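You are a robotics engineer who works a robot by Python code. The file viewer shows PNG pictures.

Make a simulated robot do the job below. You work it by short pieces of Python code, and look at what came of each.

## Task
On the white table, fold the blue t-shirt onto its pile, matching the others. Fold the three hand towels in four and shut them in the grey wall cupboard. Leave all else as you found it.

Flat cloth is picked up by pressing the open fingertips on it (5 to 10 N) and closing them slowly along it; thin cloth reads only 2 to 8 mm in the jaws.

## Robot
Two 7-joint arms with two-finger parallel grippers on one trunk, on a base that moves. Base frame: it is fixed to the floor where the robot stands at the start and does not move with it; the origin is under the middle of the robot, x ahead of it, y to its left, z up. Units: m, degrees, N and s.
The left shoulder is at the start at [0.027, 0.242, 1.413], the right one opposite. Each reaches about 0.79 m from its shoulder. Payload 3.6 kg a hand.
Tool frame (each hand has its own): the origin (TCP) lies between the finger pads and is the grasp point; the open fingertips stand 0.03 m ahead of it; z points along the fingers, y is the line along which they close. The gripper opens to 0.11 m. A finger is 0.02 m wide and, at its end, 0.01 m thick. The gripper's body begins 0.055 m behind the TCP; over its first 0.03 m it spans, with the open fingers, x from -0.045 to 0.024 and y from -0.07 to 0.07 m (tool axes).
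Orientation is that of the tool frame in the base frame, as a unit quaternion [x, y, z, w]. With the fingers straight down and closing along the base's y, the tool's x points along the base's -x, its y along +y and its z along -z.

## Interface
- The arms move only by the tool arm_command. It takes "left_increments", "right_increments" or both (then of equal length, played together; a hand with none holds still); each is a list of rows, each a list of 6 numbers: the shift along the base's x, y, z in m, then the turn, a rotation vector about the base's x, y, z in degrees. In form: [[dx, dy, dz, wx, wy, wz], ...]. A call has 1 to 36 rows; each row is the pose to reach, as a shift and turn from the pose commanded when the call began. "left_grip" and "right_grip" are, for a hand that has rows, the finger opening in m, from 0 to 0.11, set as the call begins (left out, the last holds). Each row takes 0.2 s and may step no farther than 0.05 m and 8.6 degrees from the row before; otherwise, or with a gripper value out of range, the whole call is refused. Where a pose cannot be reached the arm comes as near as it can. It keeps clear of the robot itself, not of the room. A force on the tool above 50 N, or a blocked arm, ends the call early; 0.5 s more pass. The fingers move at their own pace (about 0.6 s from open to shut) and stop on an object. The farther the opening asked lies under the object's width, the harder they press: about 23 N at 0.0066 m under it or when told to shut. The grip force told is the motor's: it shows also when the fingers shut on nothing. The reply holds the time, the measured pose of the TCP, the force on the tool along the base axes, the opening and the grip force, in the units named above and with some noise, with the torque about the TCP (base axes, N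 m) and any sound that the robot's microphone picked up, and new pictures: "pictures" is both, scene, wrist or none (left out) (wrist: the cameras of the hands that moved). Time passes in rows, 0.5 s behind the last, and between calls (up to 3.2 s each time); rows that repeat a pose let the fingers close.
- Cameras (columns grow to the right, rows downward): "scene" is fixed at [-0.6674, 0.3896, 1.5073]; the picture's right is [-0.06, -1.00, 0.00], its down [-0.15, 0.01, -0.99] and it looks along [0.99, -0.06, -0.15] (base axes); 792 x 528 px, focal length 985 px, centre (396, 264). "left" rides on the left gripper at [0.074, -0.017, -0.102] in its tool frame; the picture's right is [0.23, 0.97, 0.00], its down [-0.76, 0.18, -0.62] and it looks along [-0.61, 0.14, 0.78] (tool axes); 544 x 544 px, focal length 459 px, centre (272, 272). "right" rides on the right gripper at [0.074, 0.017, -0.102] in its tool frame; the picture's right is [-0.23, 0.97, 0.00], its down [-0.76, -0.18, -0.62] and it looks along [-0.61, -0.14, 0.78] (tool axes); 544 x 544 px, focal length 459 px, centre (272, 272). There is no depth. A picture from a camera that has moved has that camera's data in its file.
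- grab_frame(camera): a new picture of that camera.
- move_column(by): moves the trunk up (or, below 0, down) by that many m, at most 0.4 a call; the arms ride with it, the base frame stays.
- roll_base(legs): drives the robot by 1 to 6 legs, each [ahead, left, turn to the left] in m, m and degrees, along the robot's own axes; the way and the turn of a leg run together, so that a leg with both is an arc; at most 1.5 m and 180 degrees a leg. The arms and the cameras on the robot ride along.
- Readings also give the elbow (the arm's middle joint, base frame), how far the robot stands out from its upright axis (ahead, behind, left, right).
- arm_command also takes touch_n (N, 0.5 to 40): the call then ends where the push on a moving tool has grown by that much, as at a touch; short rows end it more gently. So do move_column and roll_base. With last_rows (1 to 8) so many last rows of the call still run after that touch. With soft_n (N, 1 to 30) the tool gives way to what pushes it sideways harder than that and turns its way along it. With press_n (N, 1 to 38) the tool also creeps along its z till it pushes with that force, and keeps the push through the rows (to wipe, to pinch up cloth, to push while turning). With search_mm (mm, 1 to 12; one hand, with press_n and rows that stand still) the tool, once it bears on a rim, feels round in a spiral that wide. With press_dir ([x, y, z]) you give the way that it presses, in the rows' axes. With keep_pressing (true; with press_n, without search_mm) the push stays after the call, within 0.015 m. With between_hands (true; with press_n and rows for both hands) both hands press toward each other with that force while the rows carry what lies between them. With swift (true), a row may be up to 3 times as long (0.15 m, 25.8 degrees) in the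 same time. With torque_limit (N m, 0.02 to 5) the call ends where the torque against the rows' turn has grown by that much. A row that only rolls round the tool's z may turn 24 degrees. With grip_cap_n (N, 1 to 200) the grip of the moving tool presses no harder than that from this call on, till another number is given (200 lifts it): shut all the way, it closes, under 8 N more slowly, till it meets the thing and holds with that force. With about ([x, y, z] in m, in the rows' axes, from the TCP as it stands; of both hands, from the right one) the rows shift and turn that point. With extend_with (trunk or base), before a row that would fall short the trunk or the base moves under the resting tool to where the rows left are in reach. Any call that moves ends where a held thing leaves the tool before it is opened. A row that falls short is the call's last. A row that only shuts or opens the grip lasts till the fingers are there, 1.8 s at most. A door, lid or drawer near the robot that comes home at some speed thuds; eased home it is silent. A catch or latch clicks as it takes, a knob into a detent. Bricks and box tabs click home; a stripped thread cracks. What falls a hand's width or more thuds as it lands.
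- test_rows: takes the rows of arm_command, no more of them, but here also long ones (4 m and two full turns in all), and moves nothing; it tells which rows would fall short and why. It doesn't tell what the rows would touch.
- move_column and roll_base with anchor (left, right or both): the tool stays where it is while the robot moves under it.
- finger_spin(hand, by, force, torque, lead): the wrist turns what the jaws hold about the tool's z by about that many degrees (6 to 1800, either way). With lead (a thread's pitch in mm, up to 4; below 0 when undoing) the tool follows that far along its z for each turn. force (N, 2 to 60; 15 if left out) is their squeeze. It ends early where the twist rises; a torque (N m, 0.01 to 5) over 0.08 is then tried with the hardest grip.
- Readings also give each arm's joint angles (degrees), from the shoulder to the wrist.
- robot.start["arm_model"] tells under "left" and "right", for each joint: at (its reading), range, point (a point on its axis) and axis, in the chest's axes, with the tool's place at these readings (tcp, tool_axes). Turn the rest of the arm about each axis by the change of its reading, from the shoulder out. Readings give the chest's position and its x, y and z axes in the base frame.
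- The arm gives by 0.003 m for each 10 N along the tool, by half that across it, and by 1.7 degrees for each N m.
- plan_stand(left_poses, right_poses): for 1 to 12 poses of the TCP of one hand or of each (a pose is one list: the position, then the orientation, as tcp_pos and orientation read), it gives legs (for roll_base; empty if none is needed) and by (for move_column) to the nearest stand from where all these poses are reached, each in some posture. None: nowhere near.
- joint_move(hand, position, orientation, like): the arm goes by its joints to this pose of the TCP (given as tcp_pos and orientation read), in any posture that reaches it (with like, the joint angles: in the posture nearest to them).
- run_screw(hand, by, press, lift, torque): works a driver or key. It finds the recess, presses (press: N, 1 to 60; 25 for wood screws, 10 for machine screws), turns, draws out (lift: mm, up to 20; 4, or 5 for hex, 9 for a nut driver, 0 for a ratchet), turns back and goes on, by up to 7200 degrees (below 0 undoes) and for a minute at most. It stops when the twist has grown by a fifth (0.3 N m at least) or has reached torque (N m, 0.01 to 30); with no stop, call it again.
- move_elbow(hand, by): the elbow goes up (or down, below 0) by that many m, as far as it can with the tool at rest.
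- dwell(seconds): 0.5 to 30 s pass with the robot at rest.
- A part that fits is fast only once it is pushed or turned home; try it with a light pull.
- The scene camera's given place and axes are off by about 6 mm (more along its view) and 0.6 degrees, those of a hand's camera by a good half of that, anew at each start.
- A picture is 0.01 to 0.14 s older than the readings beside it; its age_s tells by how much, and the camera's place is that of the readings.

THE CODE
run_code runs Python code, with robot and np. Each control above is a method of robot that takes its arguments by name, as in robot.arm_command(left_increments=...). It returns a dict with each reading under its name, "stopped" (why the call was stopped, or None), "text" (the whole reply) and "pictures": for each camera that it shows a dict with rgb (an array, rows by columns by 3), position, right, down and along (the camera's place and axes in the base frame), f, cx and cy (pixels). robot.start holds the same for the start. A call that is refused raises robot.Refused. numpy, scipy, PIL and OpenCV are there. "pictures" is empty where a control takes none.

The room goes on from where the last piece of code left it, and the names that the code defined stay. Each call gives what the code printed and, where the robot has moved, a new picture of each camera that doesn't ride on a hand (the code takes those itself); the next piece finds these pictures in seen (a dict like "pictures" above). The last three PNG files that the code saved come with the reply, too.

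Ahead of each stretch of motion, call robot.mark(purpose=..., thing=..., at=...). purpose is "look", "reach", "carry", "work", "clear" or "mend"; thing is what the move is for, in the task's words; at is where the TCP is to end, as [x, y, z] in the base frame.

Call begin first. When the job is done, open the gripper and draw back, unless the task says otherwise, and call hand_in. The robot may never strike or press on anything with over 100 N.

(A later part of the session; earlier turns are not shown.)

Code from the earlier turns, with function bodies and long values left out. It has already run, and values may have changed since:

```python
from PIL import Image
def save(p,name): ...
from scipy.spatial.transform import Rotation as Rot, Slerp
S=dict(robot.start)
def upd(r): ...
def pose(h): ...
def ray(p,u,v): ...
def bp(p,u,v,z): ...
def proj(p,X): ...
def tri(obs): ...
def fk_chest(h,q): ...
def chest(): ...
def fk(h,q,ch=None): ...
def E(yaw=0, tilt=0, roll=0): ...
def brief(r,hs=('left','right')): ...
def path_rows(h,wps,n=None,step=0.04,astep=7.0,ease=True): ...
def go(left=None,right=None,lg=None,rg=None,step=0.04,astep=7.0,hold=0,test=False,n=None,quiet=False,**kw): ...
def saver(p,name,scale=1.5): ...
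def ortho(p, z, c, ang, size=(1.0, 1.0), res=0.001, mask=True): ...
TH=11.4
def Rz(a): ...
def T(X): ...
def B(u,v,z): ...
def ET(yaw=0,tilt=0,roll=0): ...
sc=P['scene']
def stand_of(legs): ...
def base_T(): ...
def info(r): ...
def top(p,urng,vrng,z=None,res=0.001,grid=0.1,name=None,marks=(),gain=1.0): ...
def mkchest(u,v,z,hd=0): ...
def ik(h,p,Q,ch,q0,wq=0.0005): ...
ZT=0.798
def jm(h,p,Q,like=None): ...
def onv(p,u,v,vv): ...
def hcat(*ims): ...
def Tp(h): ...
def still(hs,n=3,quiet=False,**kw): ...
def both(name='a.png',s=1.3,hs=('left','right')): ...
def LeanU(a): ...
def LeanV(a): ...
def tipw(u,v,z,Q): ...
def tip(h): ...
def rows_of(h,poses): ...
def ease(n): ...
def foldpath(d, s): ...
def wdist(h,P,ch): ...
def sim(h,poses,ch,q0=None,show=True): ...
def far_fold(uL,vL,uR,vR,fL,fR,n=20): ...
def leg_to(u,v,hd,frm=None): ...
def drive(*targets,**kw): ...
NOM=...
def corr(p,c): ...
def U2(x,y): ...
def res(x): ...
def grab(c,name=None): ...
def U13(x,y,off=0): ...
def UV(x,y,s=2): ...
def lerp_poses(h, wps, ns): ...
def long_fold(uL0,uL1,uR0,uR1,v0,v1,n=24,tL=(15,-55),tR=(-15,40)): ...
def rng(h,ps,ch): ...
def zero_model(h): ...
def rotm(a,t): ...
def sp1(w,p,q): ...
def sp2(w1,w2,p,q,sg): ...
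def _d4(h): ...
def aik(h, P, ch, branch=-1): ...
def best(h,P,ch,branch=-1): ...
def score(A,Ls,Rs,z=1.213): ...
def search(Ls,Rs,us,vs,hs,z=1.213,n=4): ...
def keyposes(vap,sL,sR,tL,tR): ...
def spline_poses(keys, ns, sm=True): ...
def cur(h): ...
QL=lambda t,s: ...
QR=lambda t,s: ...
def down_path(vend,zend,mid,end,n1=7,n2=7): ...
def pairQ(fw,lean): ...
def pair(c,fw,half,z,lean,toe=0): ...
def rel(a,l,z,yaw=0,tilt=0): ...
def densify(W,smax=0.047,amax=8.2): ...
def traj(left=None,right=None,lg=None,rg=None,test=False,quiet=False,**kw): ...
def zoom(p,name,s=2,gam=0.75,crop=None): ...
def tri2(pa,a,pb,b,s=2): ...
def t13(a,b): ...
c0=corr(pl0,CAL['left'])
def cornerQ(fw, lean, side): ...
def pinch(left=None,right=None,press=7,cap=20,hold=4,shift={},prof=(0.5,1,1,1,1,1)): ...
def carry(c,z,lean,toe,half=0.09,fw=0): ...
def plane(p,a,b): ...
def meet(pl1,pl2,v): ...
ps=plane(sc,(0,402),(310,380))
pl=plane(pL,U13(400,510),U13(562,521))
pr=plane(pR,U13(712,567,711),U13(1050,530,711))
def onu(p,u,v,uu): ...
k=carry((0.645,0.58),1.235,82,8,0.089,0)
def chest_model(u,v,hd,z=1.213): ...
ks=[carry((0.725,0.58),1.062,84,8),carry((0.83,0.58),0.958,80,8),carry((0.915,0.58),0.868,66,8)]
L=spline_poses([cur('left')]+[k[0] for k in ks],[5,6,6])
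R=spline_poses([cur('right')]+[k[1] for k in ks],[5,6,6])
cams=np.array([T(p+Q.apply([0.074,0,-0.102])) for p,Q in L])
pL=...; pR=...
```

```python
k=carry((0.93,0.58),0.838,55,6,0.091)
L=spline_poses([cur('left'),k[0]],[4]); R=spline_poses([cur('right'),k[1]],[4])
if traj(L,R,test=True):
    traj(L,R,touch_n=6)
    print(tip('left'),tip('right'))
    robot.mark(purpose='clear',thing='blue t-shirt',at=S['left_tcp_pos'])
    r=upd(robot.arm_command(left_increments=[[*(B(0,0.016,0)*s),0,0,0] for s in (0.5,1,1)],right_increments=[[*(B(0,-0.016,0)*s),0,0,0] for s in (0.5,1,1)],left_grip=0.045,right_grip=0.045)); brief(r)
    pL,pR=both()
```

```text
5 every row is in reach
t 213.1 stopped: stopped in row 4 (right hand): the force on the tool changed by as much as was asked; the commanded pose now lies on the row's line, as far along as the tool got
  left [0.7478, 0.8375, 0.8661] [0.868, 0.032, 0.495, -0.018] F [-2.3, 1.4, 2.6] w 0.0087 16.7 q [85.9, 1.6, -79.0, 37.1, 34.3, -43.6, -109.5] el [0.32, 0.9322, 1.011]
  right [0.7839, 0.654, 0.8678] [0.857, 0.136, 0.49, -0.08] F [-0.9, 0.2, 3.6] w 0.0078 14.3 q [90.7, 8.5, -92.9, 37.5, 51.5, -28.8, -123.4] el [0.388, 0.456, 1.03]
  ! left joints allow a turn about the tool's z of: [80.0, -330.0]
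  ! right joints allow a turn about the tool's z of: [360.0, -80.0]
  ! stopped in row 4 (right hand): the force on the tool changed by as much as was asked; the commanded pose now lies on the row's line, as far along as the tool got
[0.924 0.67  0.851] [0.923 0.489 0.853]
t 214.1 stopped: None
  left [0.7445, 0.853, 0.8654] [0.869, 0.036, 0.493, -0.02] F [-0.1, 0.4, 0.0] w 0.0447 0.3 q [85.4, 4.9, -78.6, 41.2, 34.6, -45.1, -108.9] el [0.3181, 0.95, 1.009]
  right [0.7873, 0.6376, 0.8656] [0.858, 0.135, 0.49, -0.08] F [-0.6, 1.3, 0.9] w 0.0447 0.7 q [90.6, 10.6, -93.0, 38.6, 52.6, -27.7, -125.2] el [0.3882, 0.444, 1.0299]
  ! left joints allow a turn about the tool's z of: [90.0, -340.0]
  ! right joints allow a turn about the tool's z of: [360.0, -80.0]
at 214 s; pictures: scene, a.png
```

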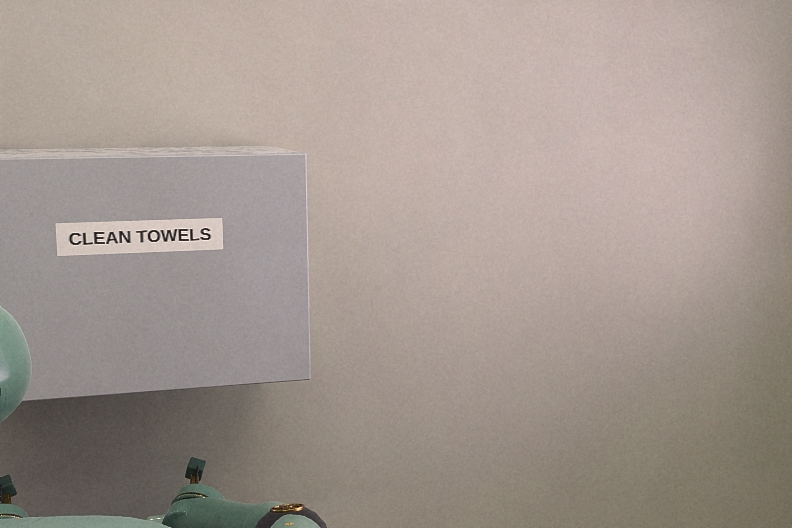

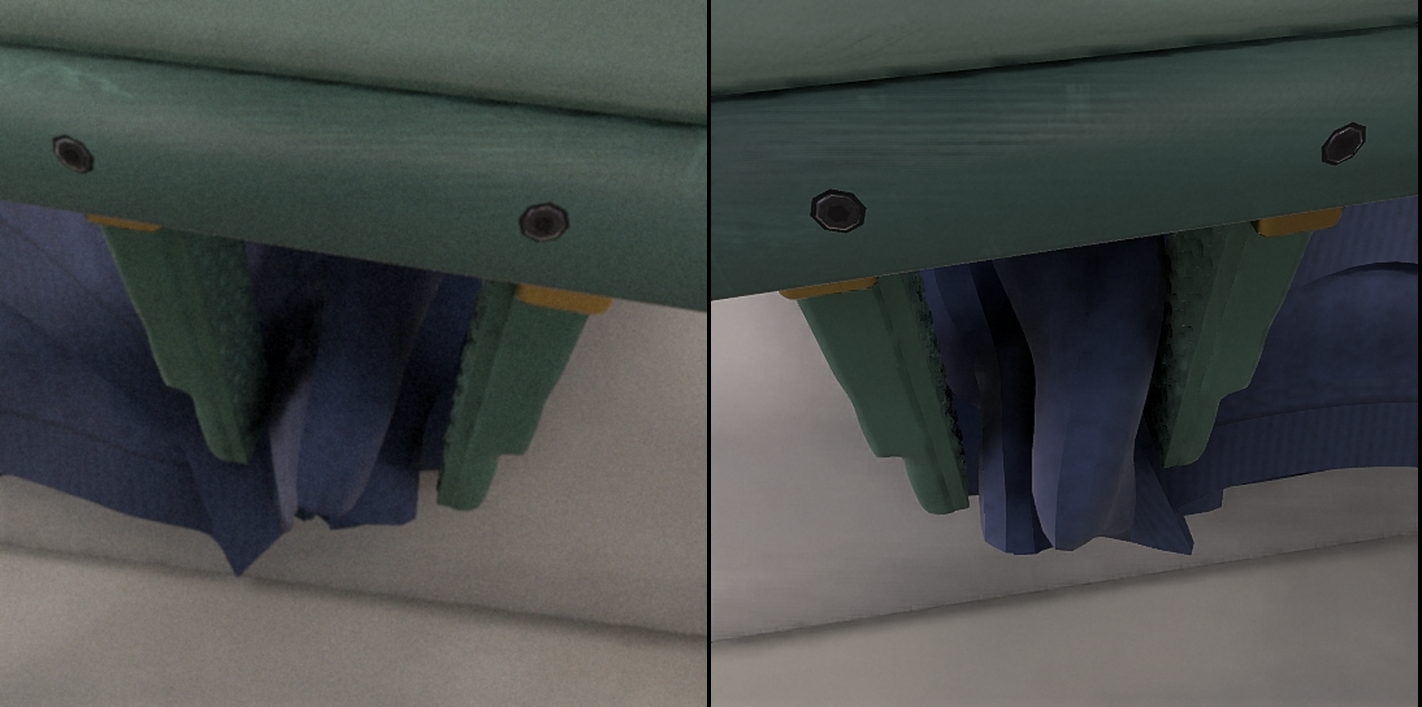

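```python
k1=carry((0.921,0.58),0.848,55,5,0.125); k2=carry((0.919,0.58),0.845,53,3,0.175); k3=carry((0.90,0.58),0.875,55,3,0.19); k4=carry((0.66,0.58),0.99,62,12,0.20)
L=spline_poses([cur('left'),k1[0],k2[0],k3[0],k4[0]],[2,4,2,9]); R=spline_poses([cur('right'),k1[1],k2[1],k3[1],k4[1]],[2,4,2,9])
if traj(L,R,test=True):
    robot.mark(purpose='work',thing='blue t-shirt',at=L[7][0].tolist())
    traj(L[:8],R[:8],quiet=True)
    robot.mark(purpose='clear',thing='blue t-shirt',at=L[-1][0].tolist())
    traj(L[8:],R[8:],lg=0.11,rg=0.11)
    pL,pR=both()
    a=top(pL,(0.55,1.05),(0.35,0.9),z=0.84,res=0.0008,grid=0.05,gain=1.3);b=top(pR,(0.55,1.05),(0.3,0.85),z=0.84,res=0.0008,grid=0.05,gain=1.4)
    Image.fromarray(hcat(a,b)).save('c.png')
```

```text
18 every row is in reach
t 220.0 stopped: None
  left [0.4671, 0.8952, 1.0041] [0.857, -0.003, 0.515, 0.001] F [-0.5, 1.0, -0.9] w 0.1099 0.1 q [82.6, 50.2, -68.4, 136.2, 56.3, -100.5, -77.8] el [0.2, 1.161, 1.0309]
  right [0.548, 0.4924, 1.0038] [0.839, 0.172, 0.506, -0.102] F [-0.7, 0.6, 0.4] w 0.1096 0.0 q [98.8, 69.4, -86.2, 129.5, 51.8, -59.7, -100.3] el [0.255, 0.172, 1.09]
  ! left joints allow a turn about the tool's z of: [130.0, -290.0]
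  ! right joints allow a turn about the tool's z of: [340.0, -80.0]
at 220 s; pictures: scene, a.png, c.png
```

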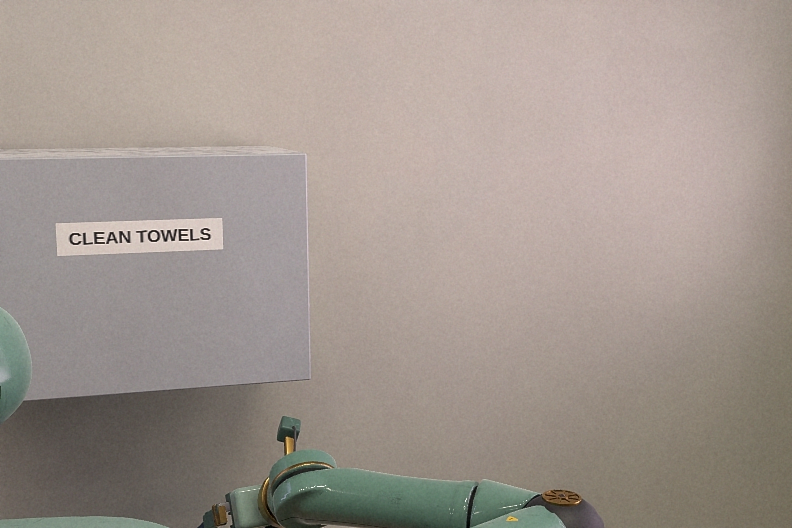

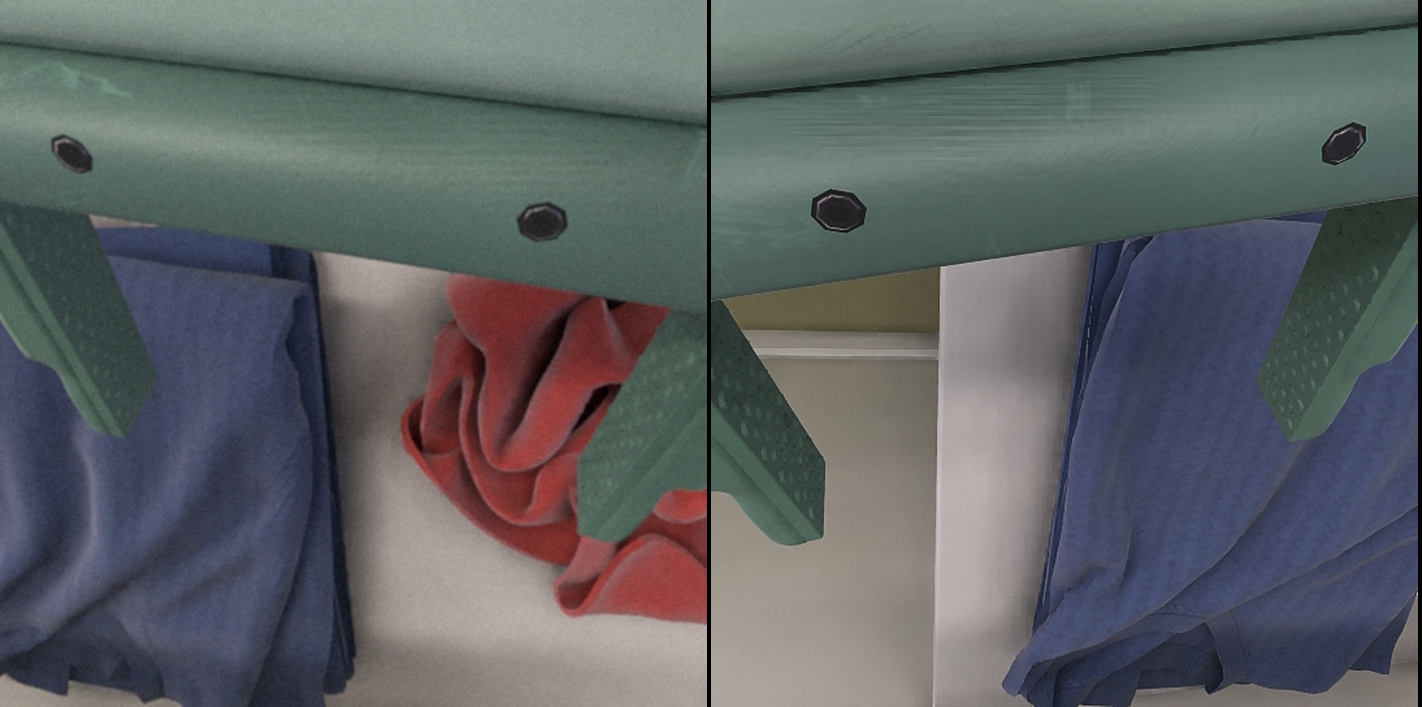

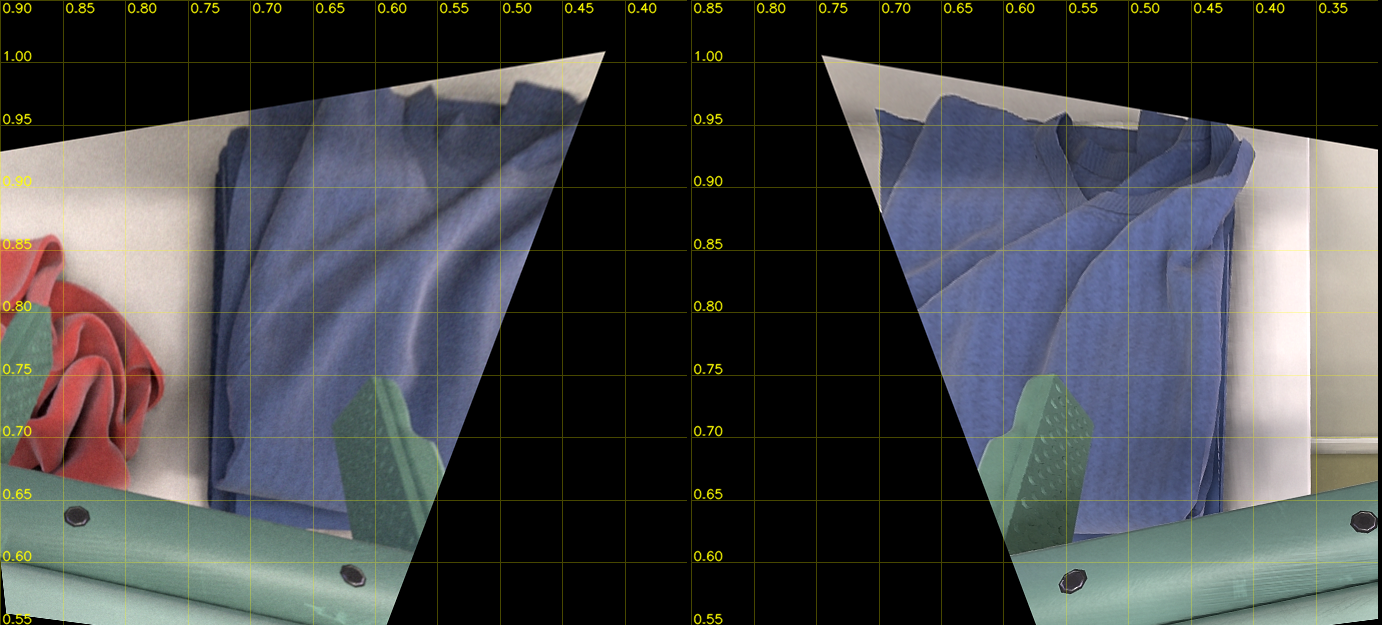

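```python
robot.mark(purpose='mend',thing='blue t-shirt',at=B(0.9,0.63,0.87).tolist())
pL1,pR1=pL,pR
if 'every' in go(left=[tipw(0.79,0.60,0.945,pairQ(-8,66))],test=True):
    go(left=[tipw(0.79,0.60,0.945,pairQ(-8,66))])
    pL=grab('left'); zoom(pL,'a.png',gam=0.6); zoom(pR1,'b.png',gam=0.6)
    top(pL,(0.6,1.05),(0.35,0.8),z=0.845,res=0.0006,grid=0.05,gain=1.6,name='c.png')
```

```text
7 every row is in reach
t 221.9 stopped: None
  left [0.6278, 0.7426, 0.9572] [0.839, 0.023, 0.543, -0.018] F [-0.7, 1.3, -1.3] w 0.1099 0.0 q [85.3, 11.0, -78.1, 87.4, 35.3, -88.6, -79.8] el [0.3121, 0.9829, 1.009]
  ! left joints allow a turn about the tool's z of: [140.0, -190.0]
at 222 s; pictures: scene, a.png, b.png, c.png
```

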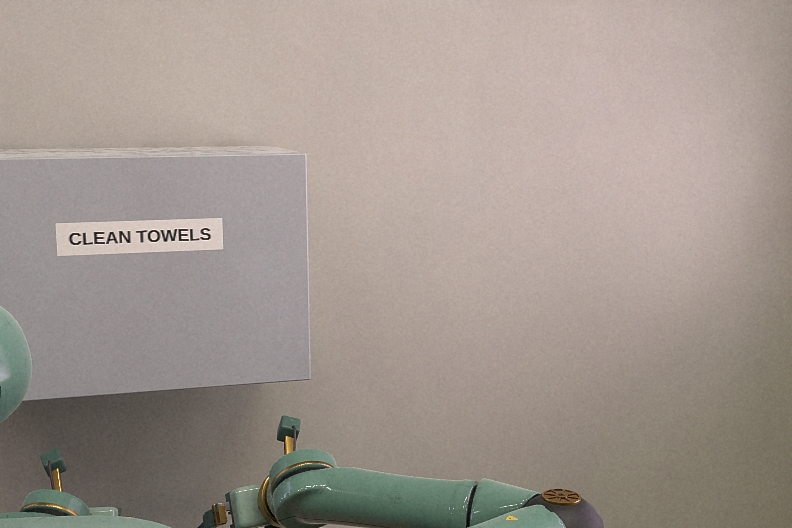

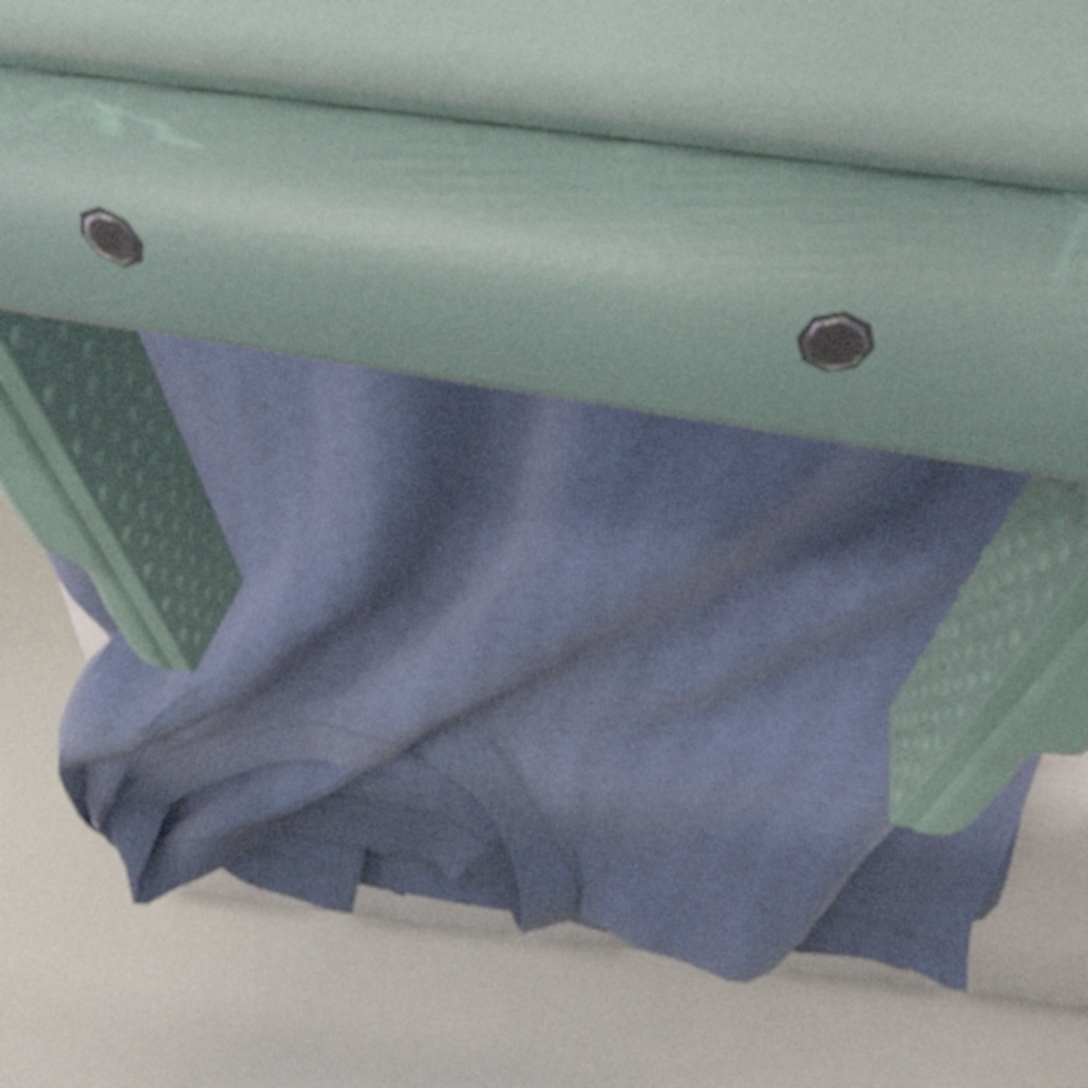

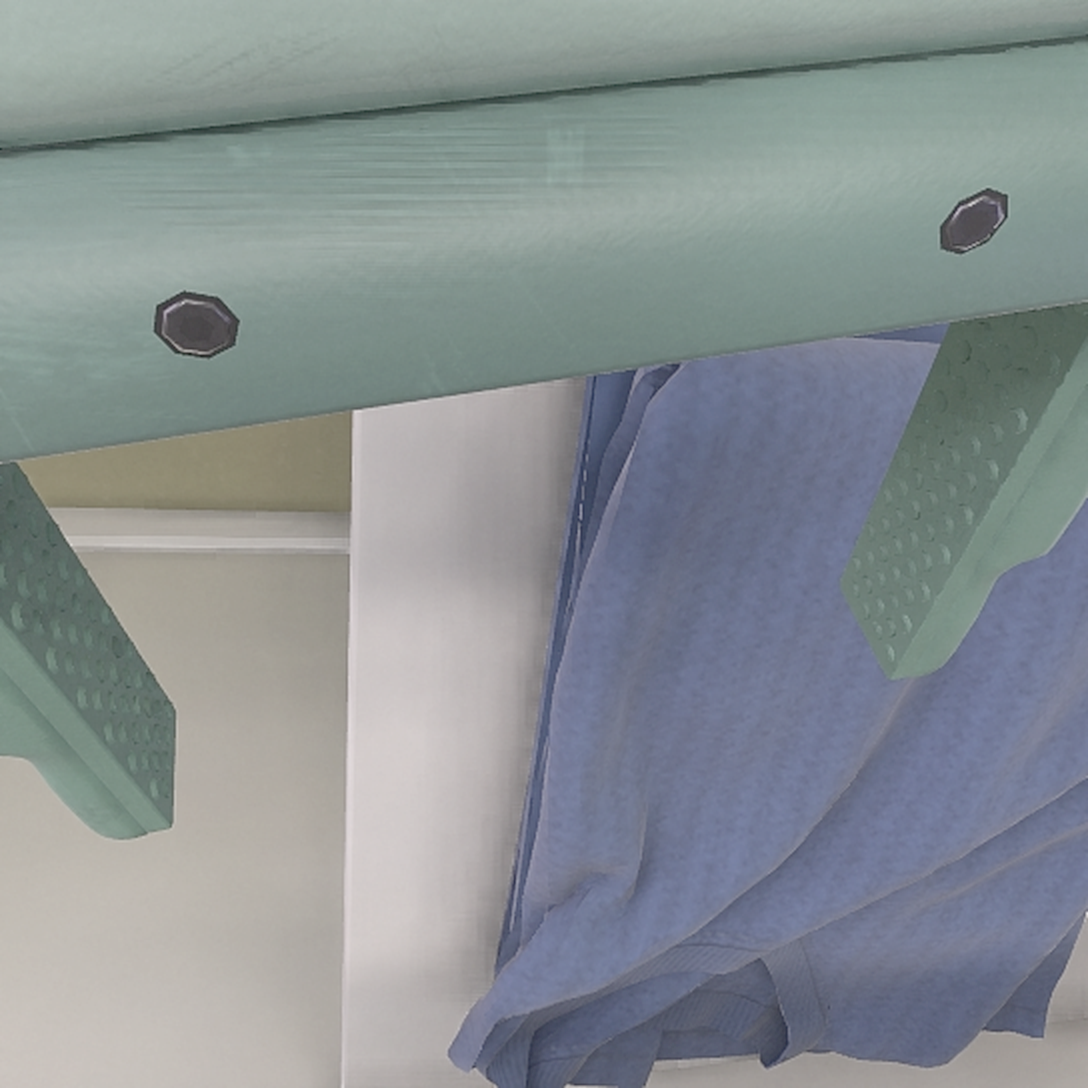

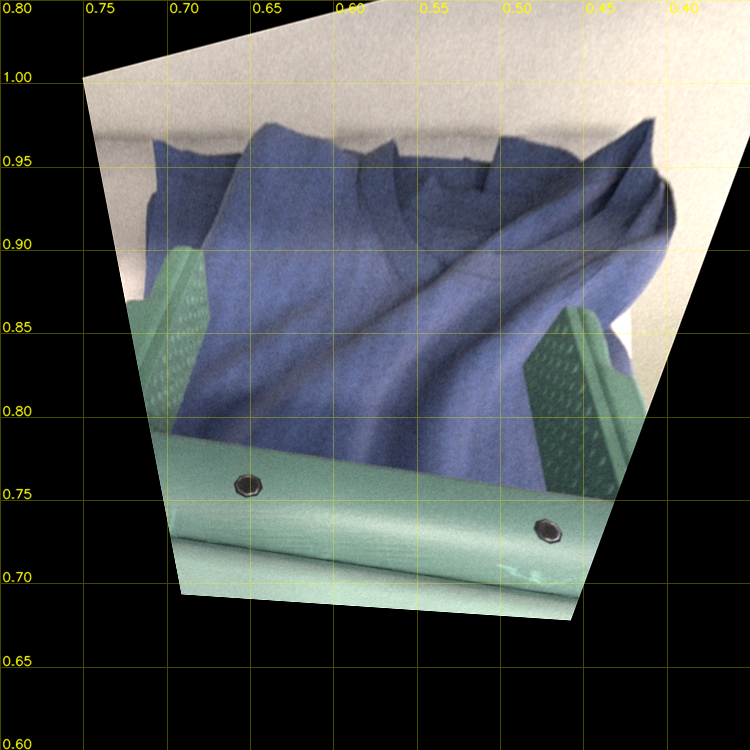

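```python
Q=pairQ(-8,50)
L=spline_poses([cur('left'),((0.905,0.612,0.895),pairQ(-8,53)),((0.917,0.612,0.858),Q)],[5,3])
L2=L+[tipw(0.917,0.612,0.835,Q),tipw(0.912,0.69,0.835,Q)]
if traj(L2,None,test=True):
    traj(L,None,lg=0.025,quiet=True)
    r=upd(robot.arm_command(left_increments=[[0,0,-0.004*i,0,0,0] for i in range(1,7)],touch_n=2.5)); print(r['stopped'],tip('left'),S['left_contact_force'])
    q1=grab('left'); zoom(q1,'a.png',gam=0.6)
```

```text
12 left hand would fall short: row 8, 9, 10 (row 8: the arm is stretched; short by 0.014 m and 1.0 degrees; another posture of the arm reaches the last pose; with extend_with the robot looks for a place from which the rows are in reach)
at 222 s; pictures: scene
```

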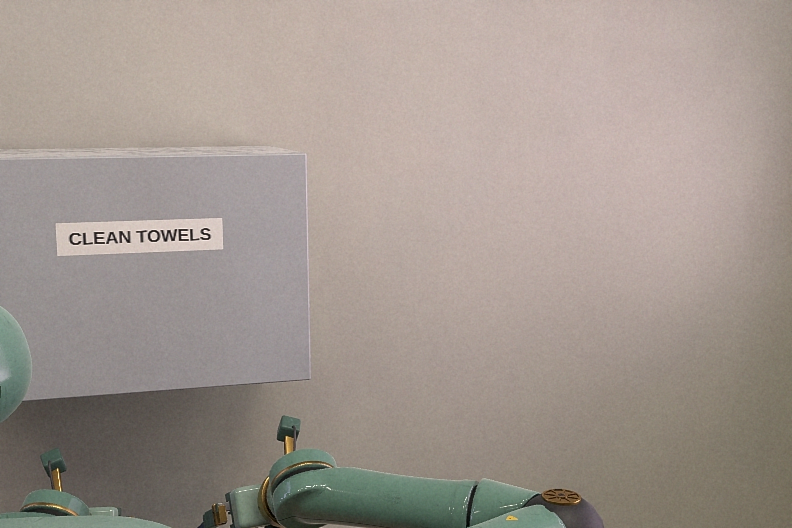

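```python
Q=pairQ(-15,52)
L=spline_poses([cur('left'),((0.895,0.615,0.895),pairQ(-14,54)),((0.906,0.615,0.860),Q)],[5,3])
L2=L+[tipw(0.906,0.615,0.835,Q),tipw(0.903,0.69,0.835,Q)]
if traj(L2,None,test=True):
    traj(L,None,lg=0.025,quiet=True)
    r=upd(robot.arm_command(left_increments=[[0,0,-0.004*i,0,0,0] for i in range(1,7)],touch_n=2.5)); print(r['stopped'],tip('left'),S['left_contact_force'],S['left_wrist_torque'])
    q1=grab('left'); zoom(q1,'a.png',gam=0.6); q2=grab('right'); zoom(q2,'b.png',gam=0.6)
```

```text
12 every row is in reach
stopped in row 5 (left hand): the force on the tool changed by as much as was asked; the commanded pose now lies on the row's line, as far along as the tool got [0.906 0.614 0.849] [-0.8, 1.7, 0.9] [-0.08, -0.18, -0.13]
at 225 s; pictures: scene, a.png, b.png
```

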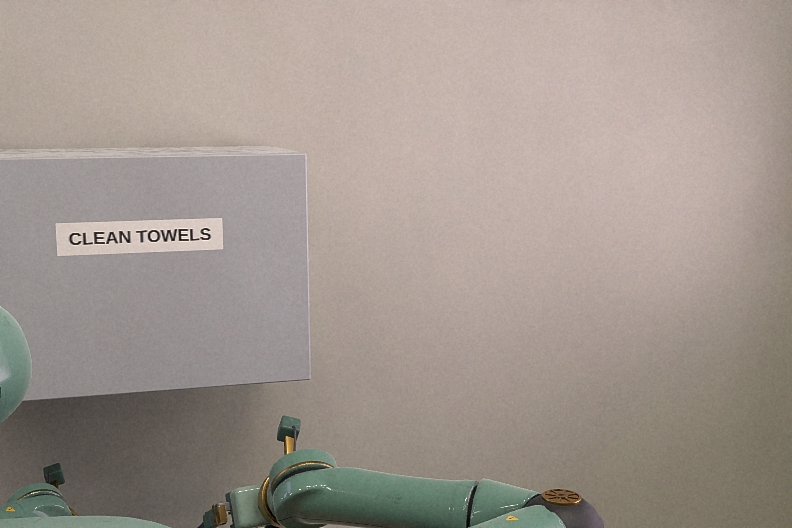

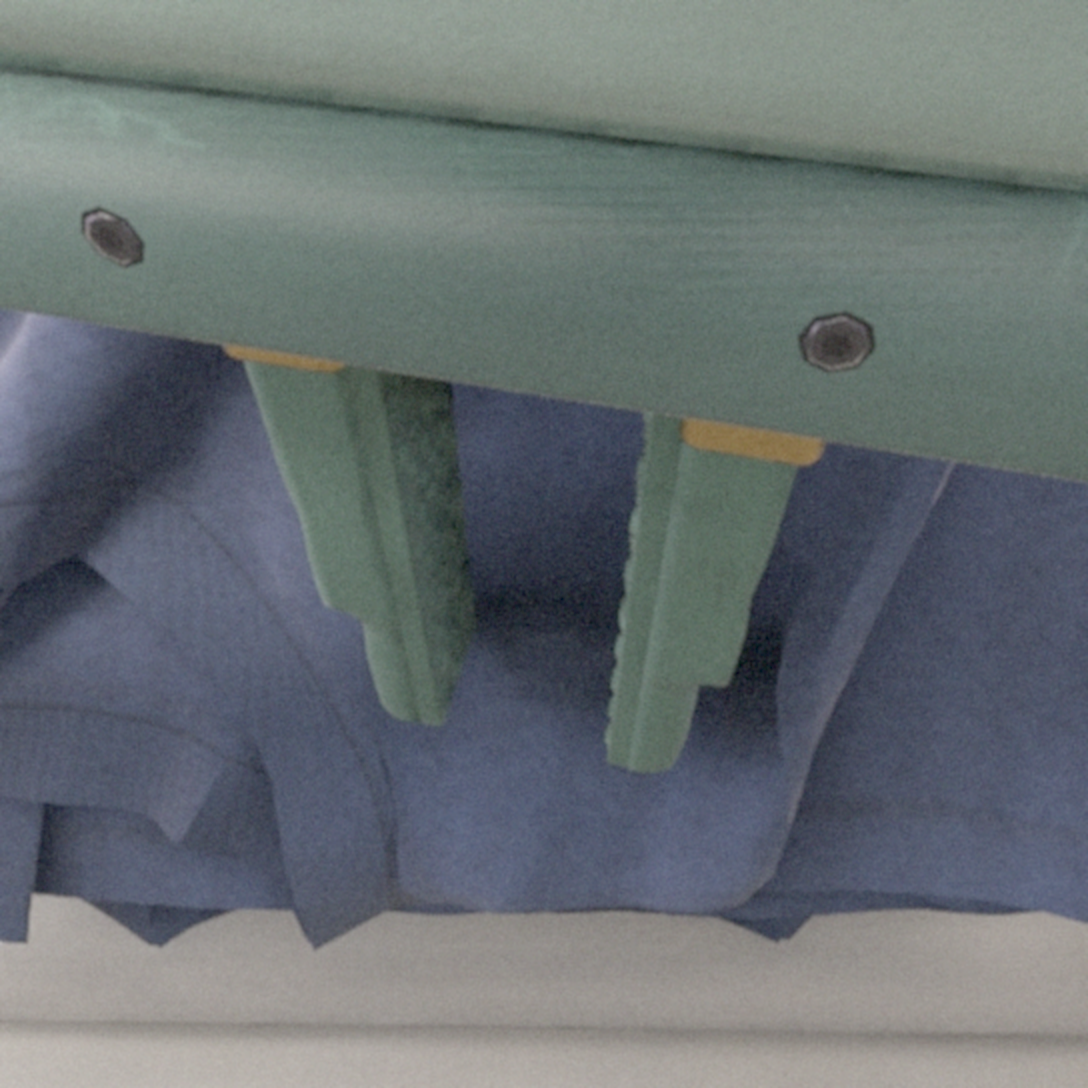

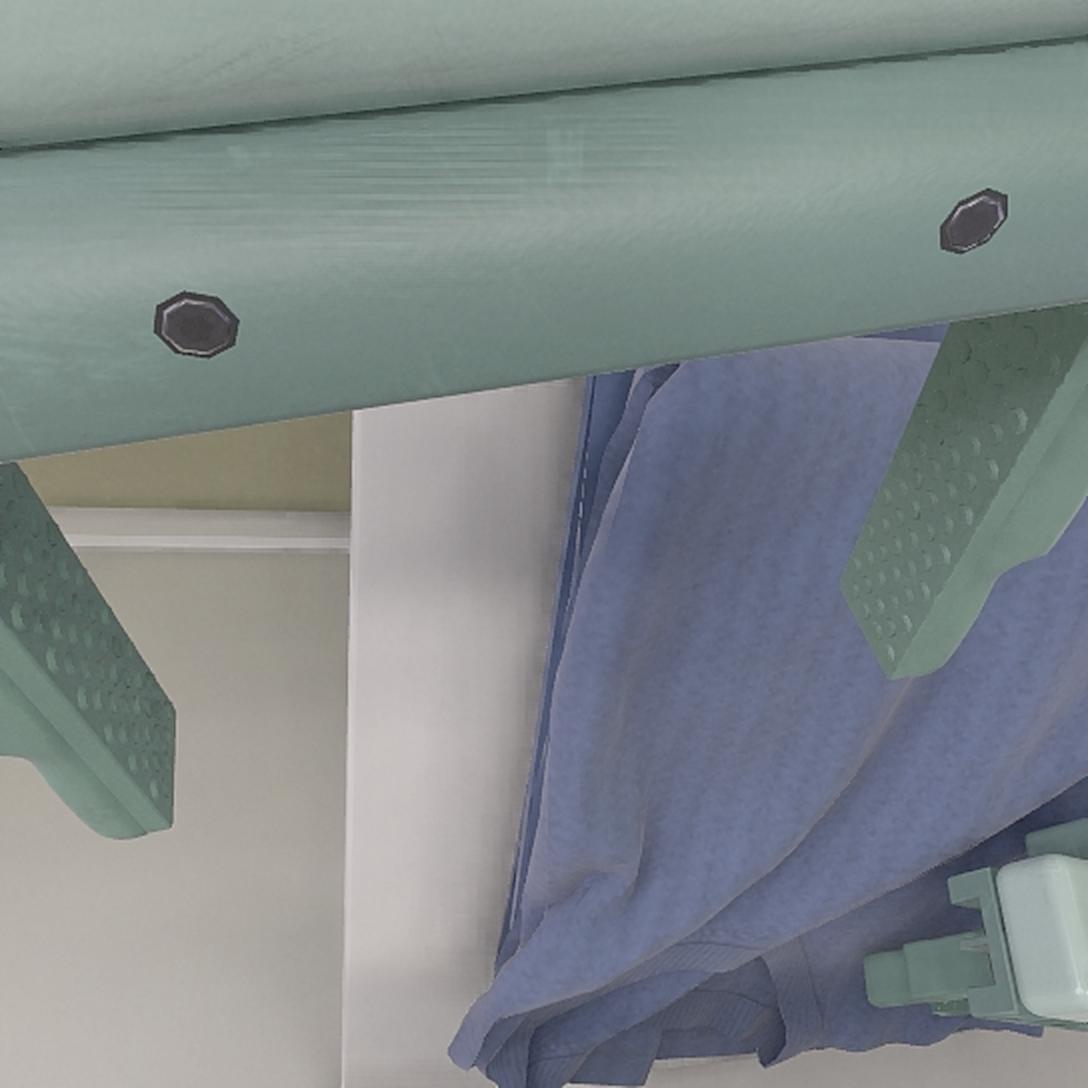

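```python
r=upd(robot.arm_command(left_increments=[[*(B(-0.002,0.078,0)*s+[0,0,-0.001*min(1,3*s)]),0,0,0] for s in ease(7)])); print(r['stopped'],tip('left'),S['left_contact_force'])
q1=grab('left'); zoom(q1,'a.png',gam=0.6); q2=grab('right'); zoom(q2,'b.png',gam=0.6)
```

```text
None [0.904 0.691 0.851] [0.0, -1.7, 3.8]
at 227 s; pictures: scene, a.png, b.png
```

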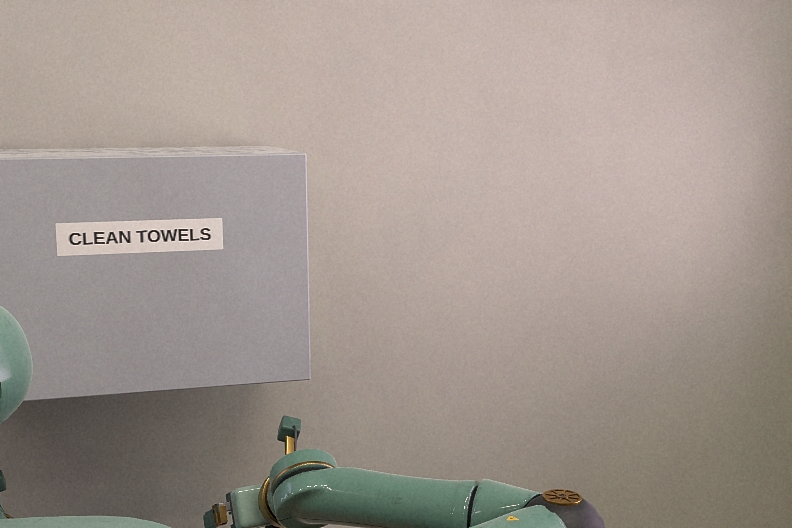

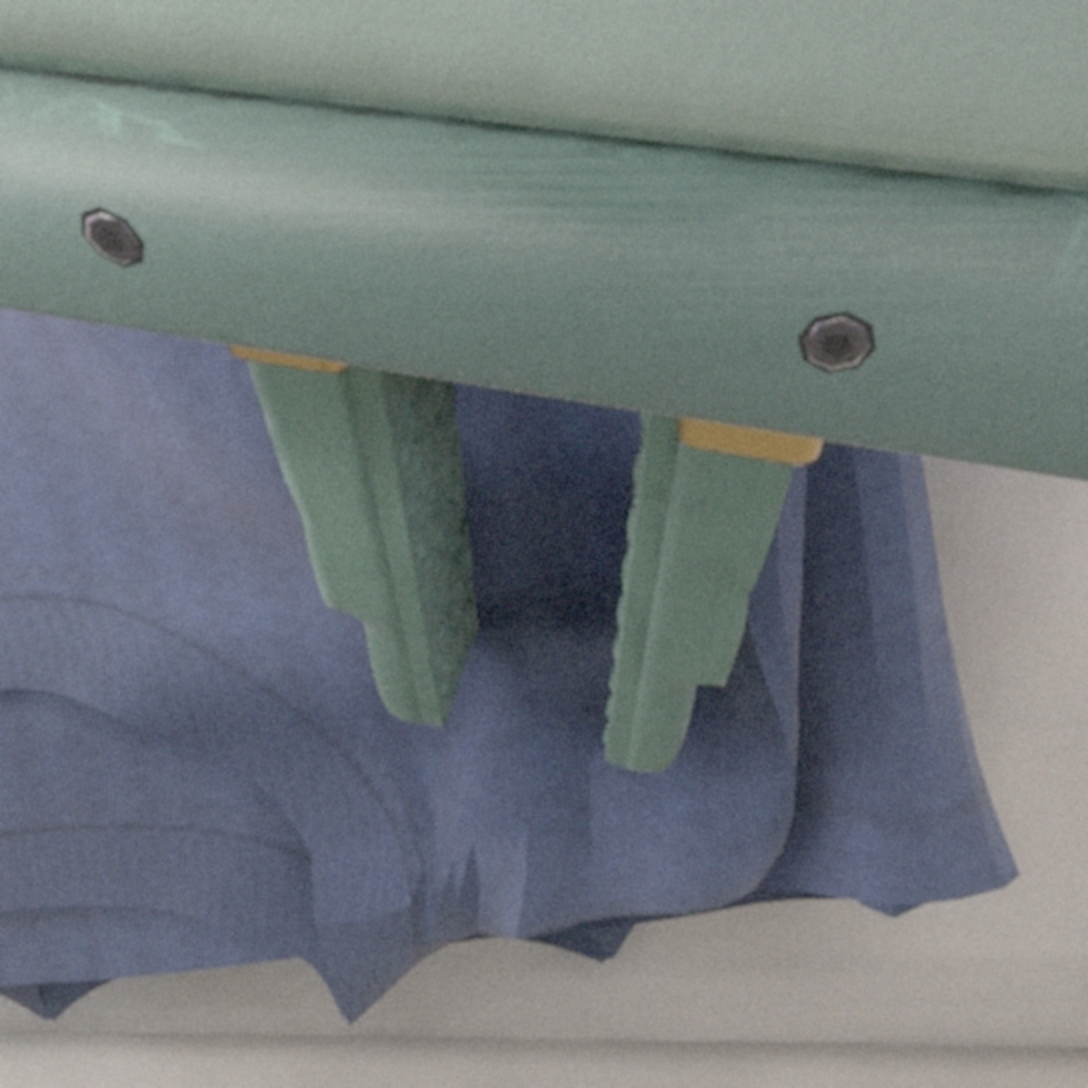

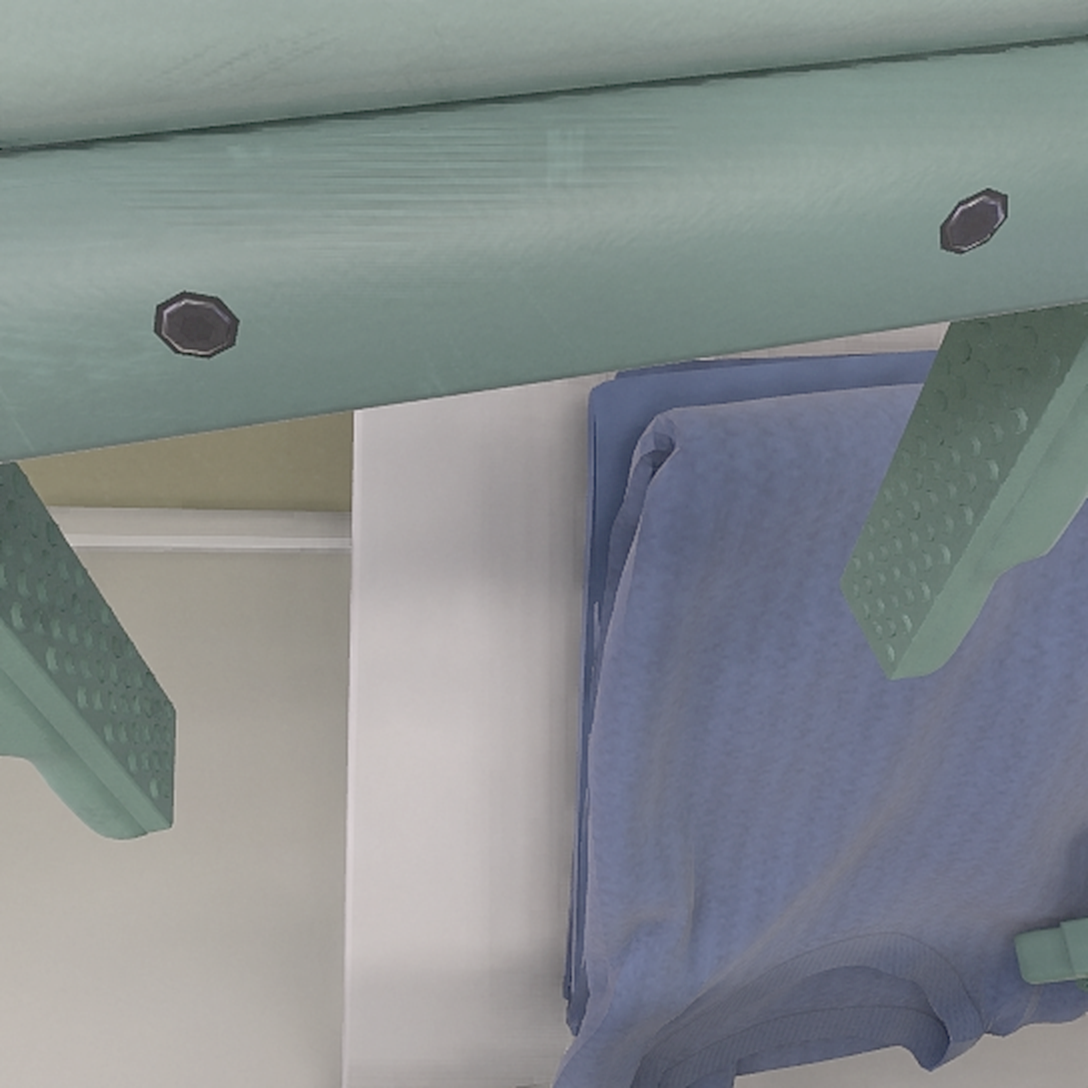

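```python
L=spline_poses([cur('left'),((0.895,0.69,0.885),pairQ(-15,54)),((0.72,0.66,0.985),pairQ(-10,62))],[2,6])
traj(L,None,lg=0.11,quiet=True)
pL,pR=both()
a=top(pL,(0.55,1.05),(0.35,0.85),z=0.835,res=0.0007,grid=0.05,gain=1.4);b=top(pR,(0.55,1.05),(0.3,0.8),z=0.835,res=0.0007,grid=0.05,gain=1.4)
Image.fromarray(hcat(a,b)).save('c.png')
for p,xys in ((pR1,((586,378),(497,965))),(q2,((590,395),(565,995)))):
    print([T(bp(p,*UV(*xy),0.815)) for xy in xys])
```

```text
[array([0.647, 0.431, 0.815]), array([0.907, 0.422, 0.815])]
[array([0.652, 0.433, 0.815]), array([0.93 , 0.455, 0.815])]
at 230 s; pictures: scene, a.png, c.png
```

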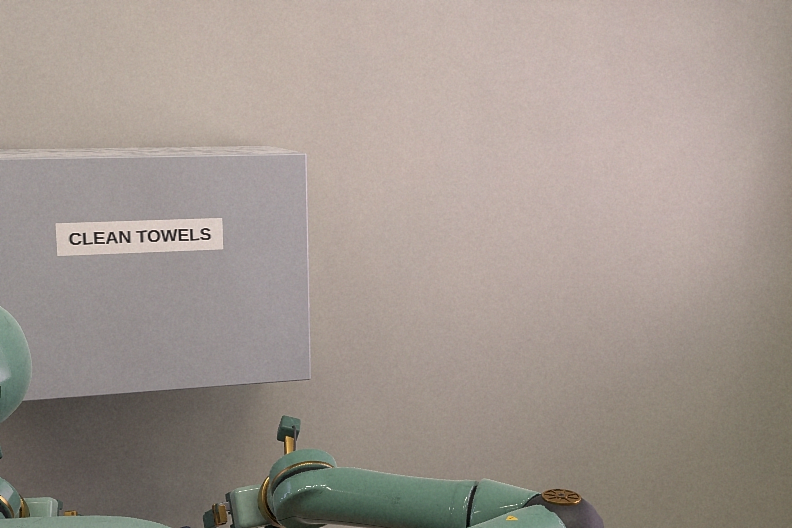

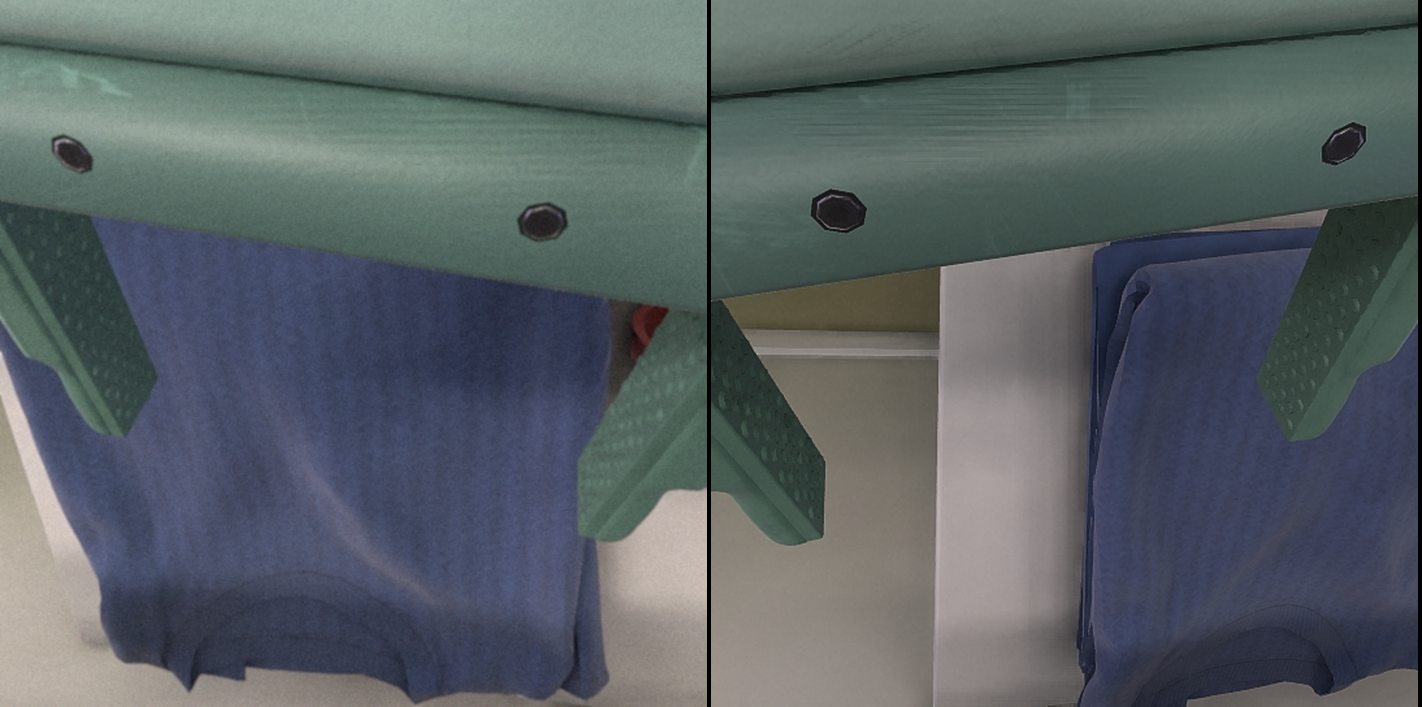

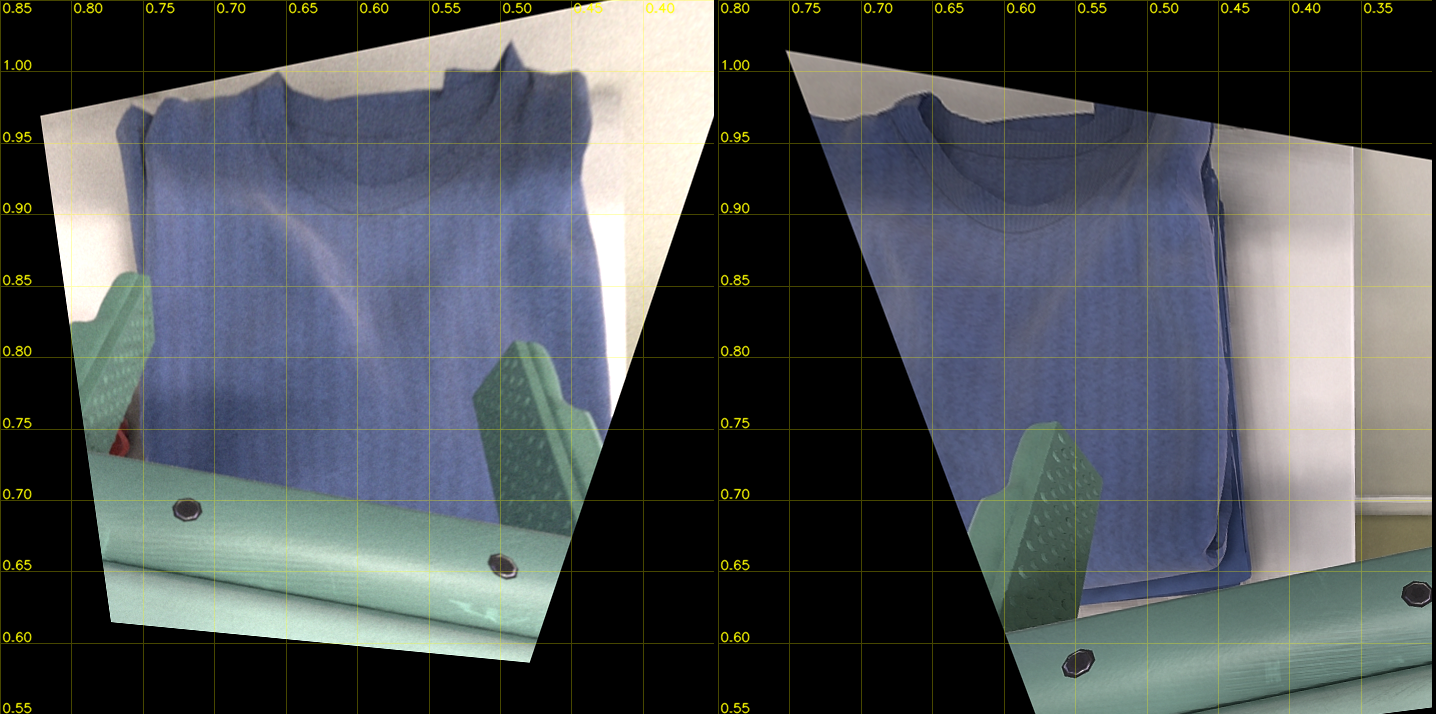

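```python
def view_tip(h,target,Q,dist):
    # tip position (table axes) that puts target in the clear middle of the hand's picture
    Rm=NOM[h]['R']; d=Rm[2]+(-85/459.)*Rm[1]; d/=np.linalg.norm(d)
    cam=B(*target)-dist*Q.apply(d); return T(cam-Q.apply(NOM[h]['p'])+0.03*Q.apply([0,0,1]))
tL=view_tip('left',(0.46,0.76,0.83),ET(-110),0.50); tR=view_tip('right',(0.43,0.50,0.83),ET(100),0.50); print(tL,tR)
L=spline_poses([cur('left'),((0.60,0.78,0.99),pairQ(10,35)),((tL[0],tL[1],0.99),ET(-110))],[6,8])
R=spline_poses([cur('right'),((0.58,0.36,0.99),pairQ(-20,35)),((tR[0],tR[1],0.99),ET(100))],[6,8])
if traj(L,R,test=True):
    robot.mark(purpose='clear',thing='blue t-shirt',at=L[-1][0].tolist())
    traj(L,R)
```

```text
[0.479 0.918 1.14 ] [0.422 0.34  1.139]
22 every row is in reach
t 234.9 stopped: None
  left [0.2874, 0.9942, 1.0209] [0.758, 0.653, -0.004, -0.001] F [-0.1, -0.3, -0.4] w 0.1099 0.0 q [122.7, 70.3, -87.0, 131.3, 154.4, -126.8, 2.1] el [0.1071, 1.2101, 1.145]
  right [0.3458, 0.417, 1.0207] [0.825, -0.564, 0.0, 0.0] F [0.2, 0.5, 0.1] w 0.1096 0.1 q [138.7, 72.8, -103.3, 134.8, 152.7, -120.2, -0.6] el [0.2209, 0.1589, 1.1642]
  ! left joints allow a turn about the tool's z of: [190.0, -190.0]
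  ! right joints allow a turn about the tool's z of: [180.0, -190.0]
at 235 s; pictures: scene
```

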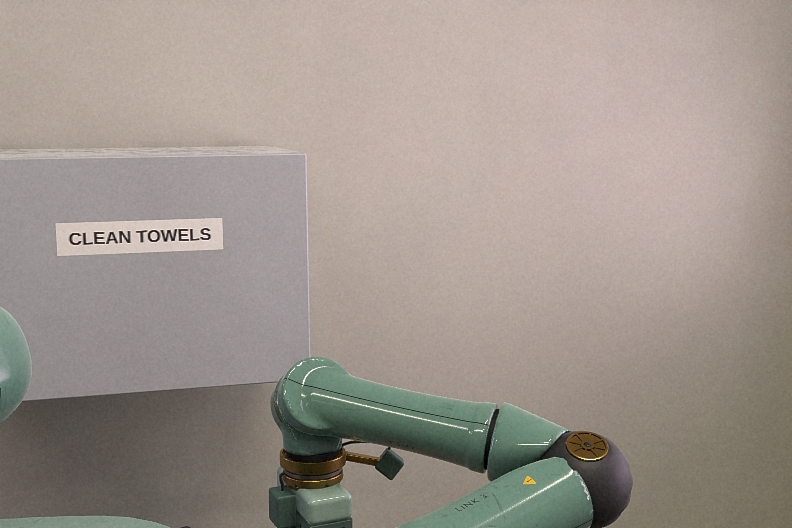

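```python
robot.mark(purpose='reach',thing='hand towels',at=B(0.48,0.92,1.18).tolist())
r=upd(robot.move_column(by=0.16)); brief(r); info(r); print(T(S['chest position']),tip('left'),tip('right'))
pL=grab('left');pR=grab('right'); zoom(pL,'a.png',gam=0.9); zoom(pR,'b.png',gam=0.9)
```

```text
t 237.4 stopped: None
  left [0.2881, 0.9941, 1.1796] [0.758, 0.653, -0.001, 0.0] F [0.0, -0.2, -0.5] w 0.1099 0.0 q [108.8, 64.6, -85.0, 121.0, 149.6, -127.2, -2.7] el [0.0881, 1.1931, 1.304]
  right [0.3466, 0.4169, 1.179] [0.826, -0.564, -0.002, 0.001] F [0.3, 0.3, 0.4] w 0.1096 0.1 q [112.6, 67.3, -88.6, 124.4, 150.0, -125.4, -1.1] el [0.206, 0.1712, 1.309]
{'robot x, y, heading': [-0.0501, 0.6597, 7.4], 'stands out': [0.45, 0.29, 0.58, 0.58], 'chest position': [-0.0183, 0.6641, 1.2653], 'chest axes': [[0.9878, 0.1293, -0.0871], [-0.1298, 0.9915, 0.0], [0.0864, 0.0113, 0.9962]], 'trunk travel left (down, up)': [-0.378, 0.385]} base uv (array([0.081, 0.657]), -4.0)
[0.113 0.655 1.265] [0.479 0.918 1.15 ] [0.422 0.34  1.149]
at 237 s; pictures: scene, a.png, b.png
```

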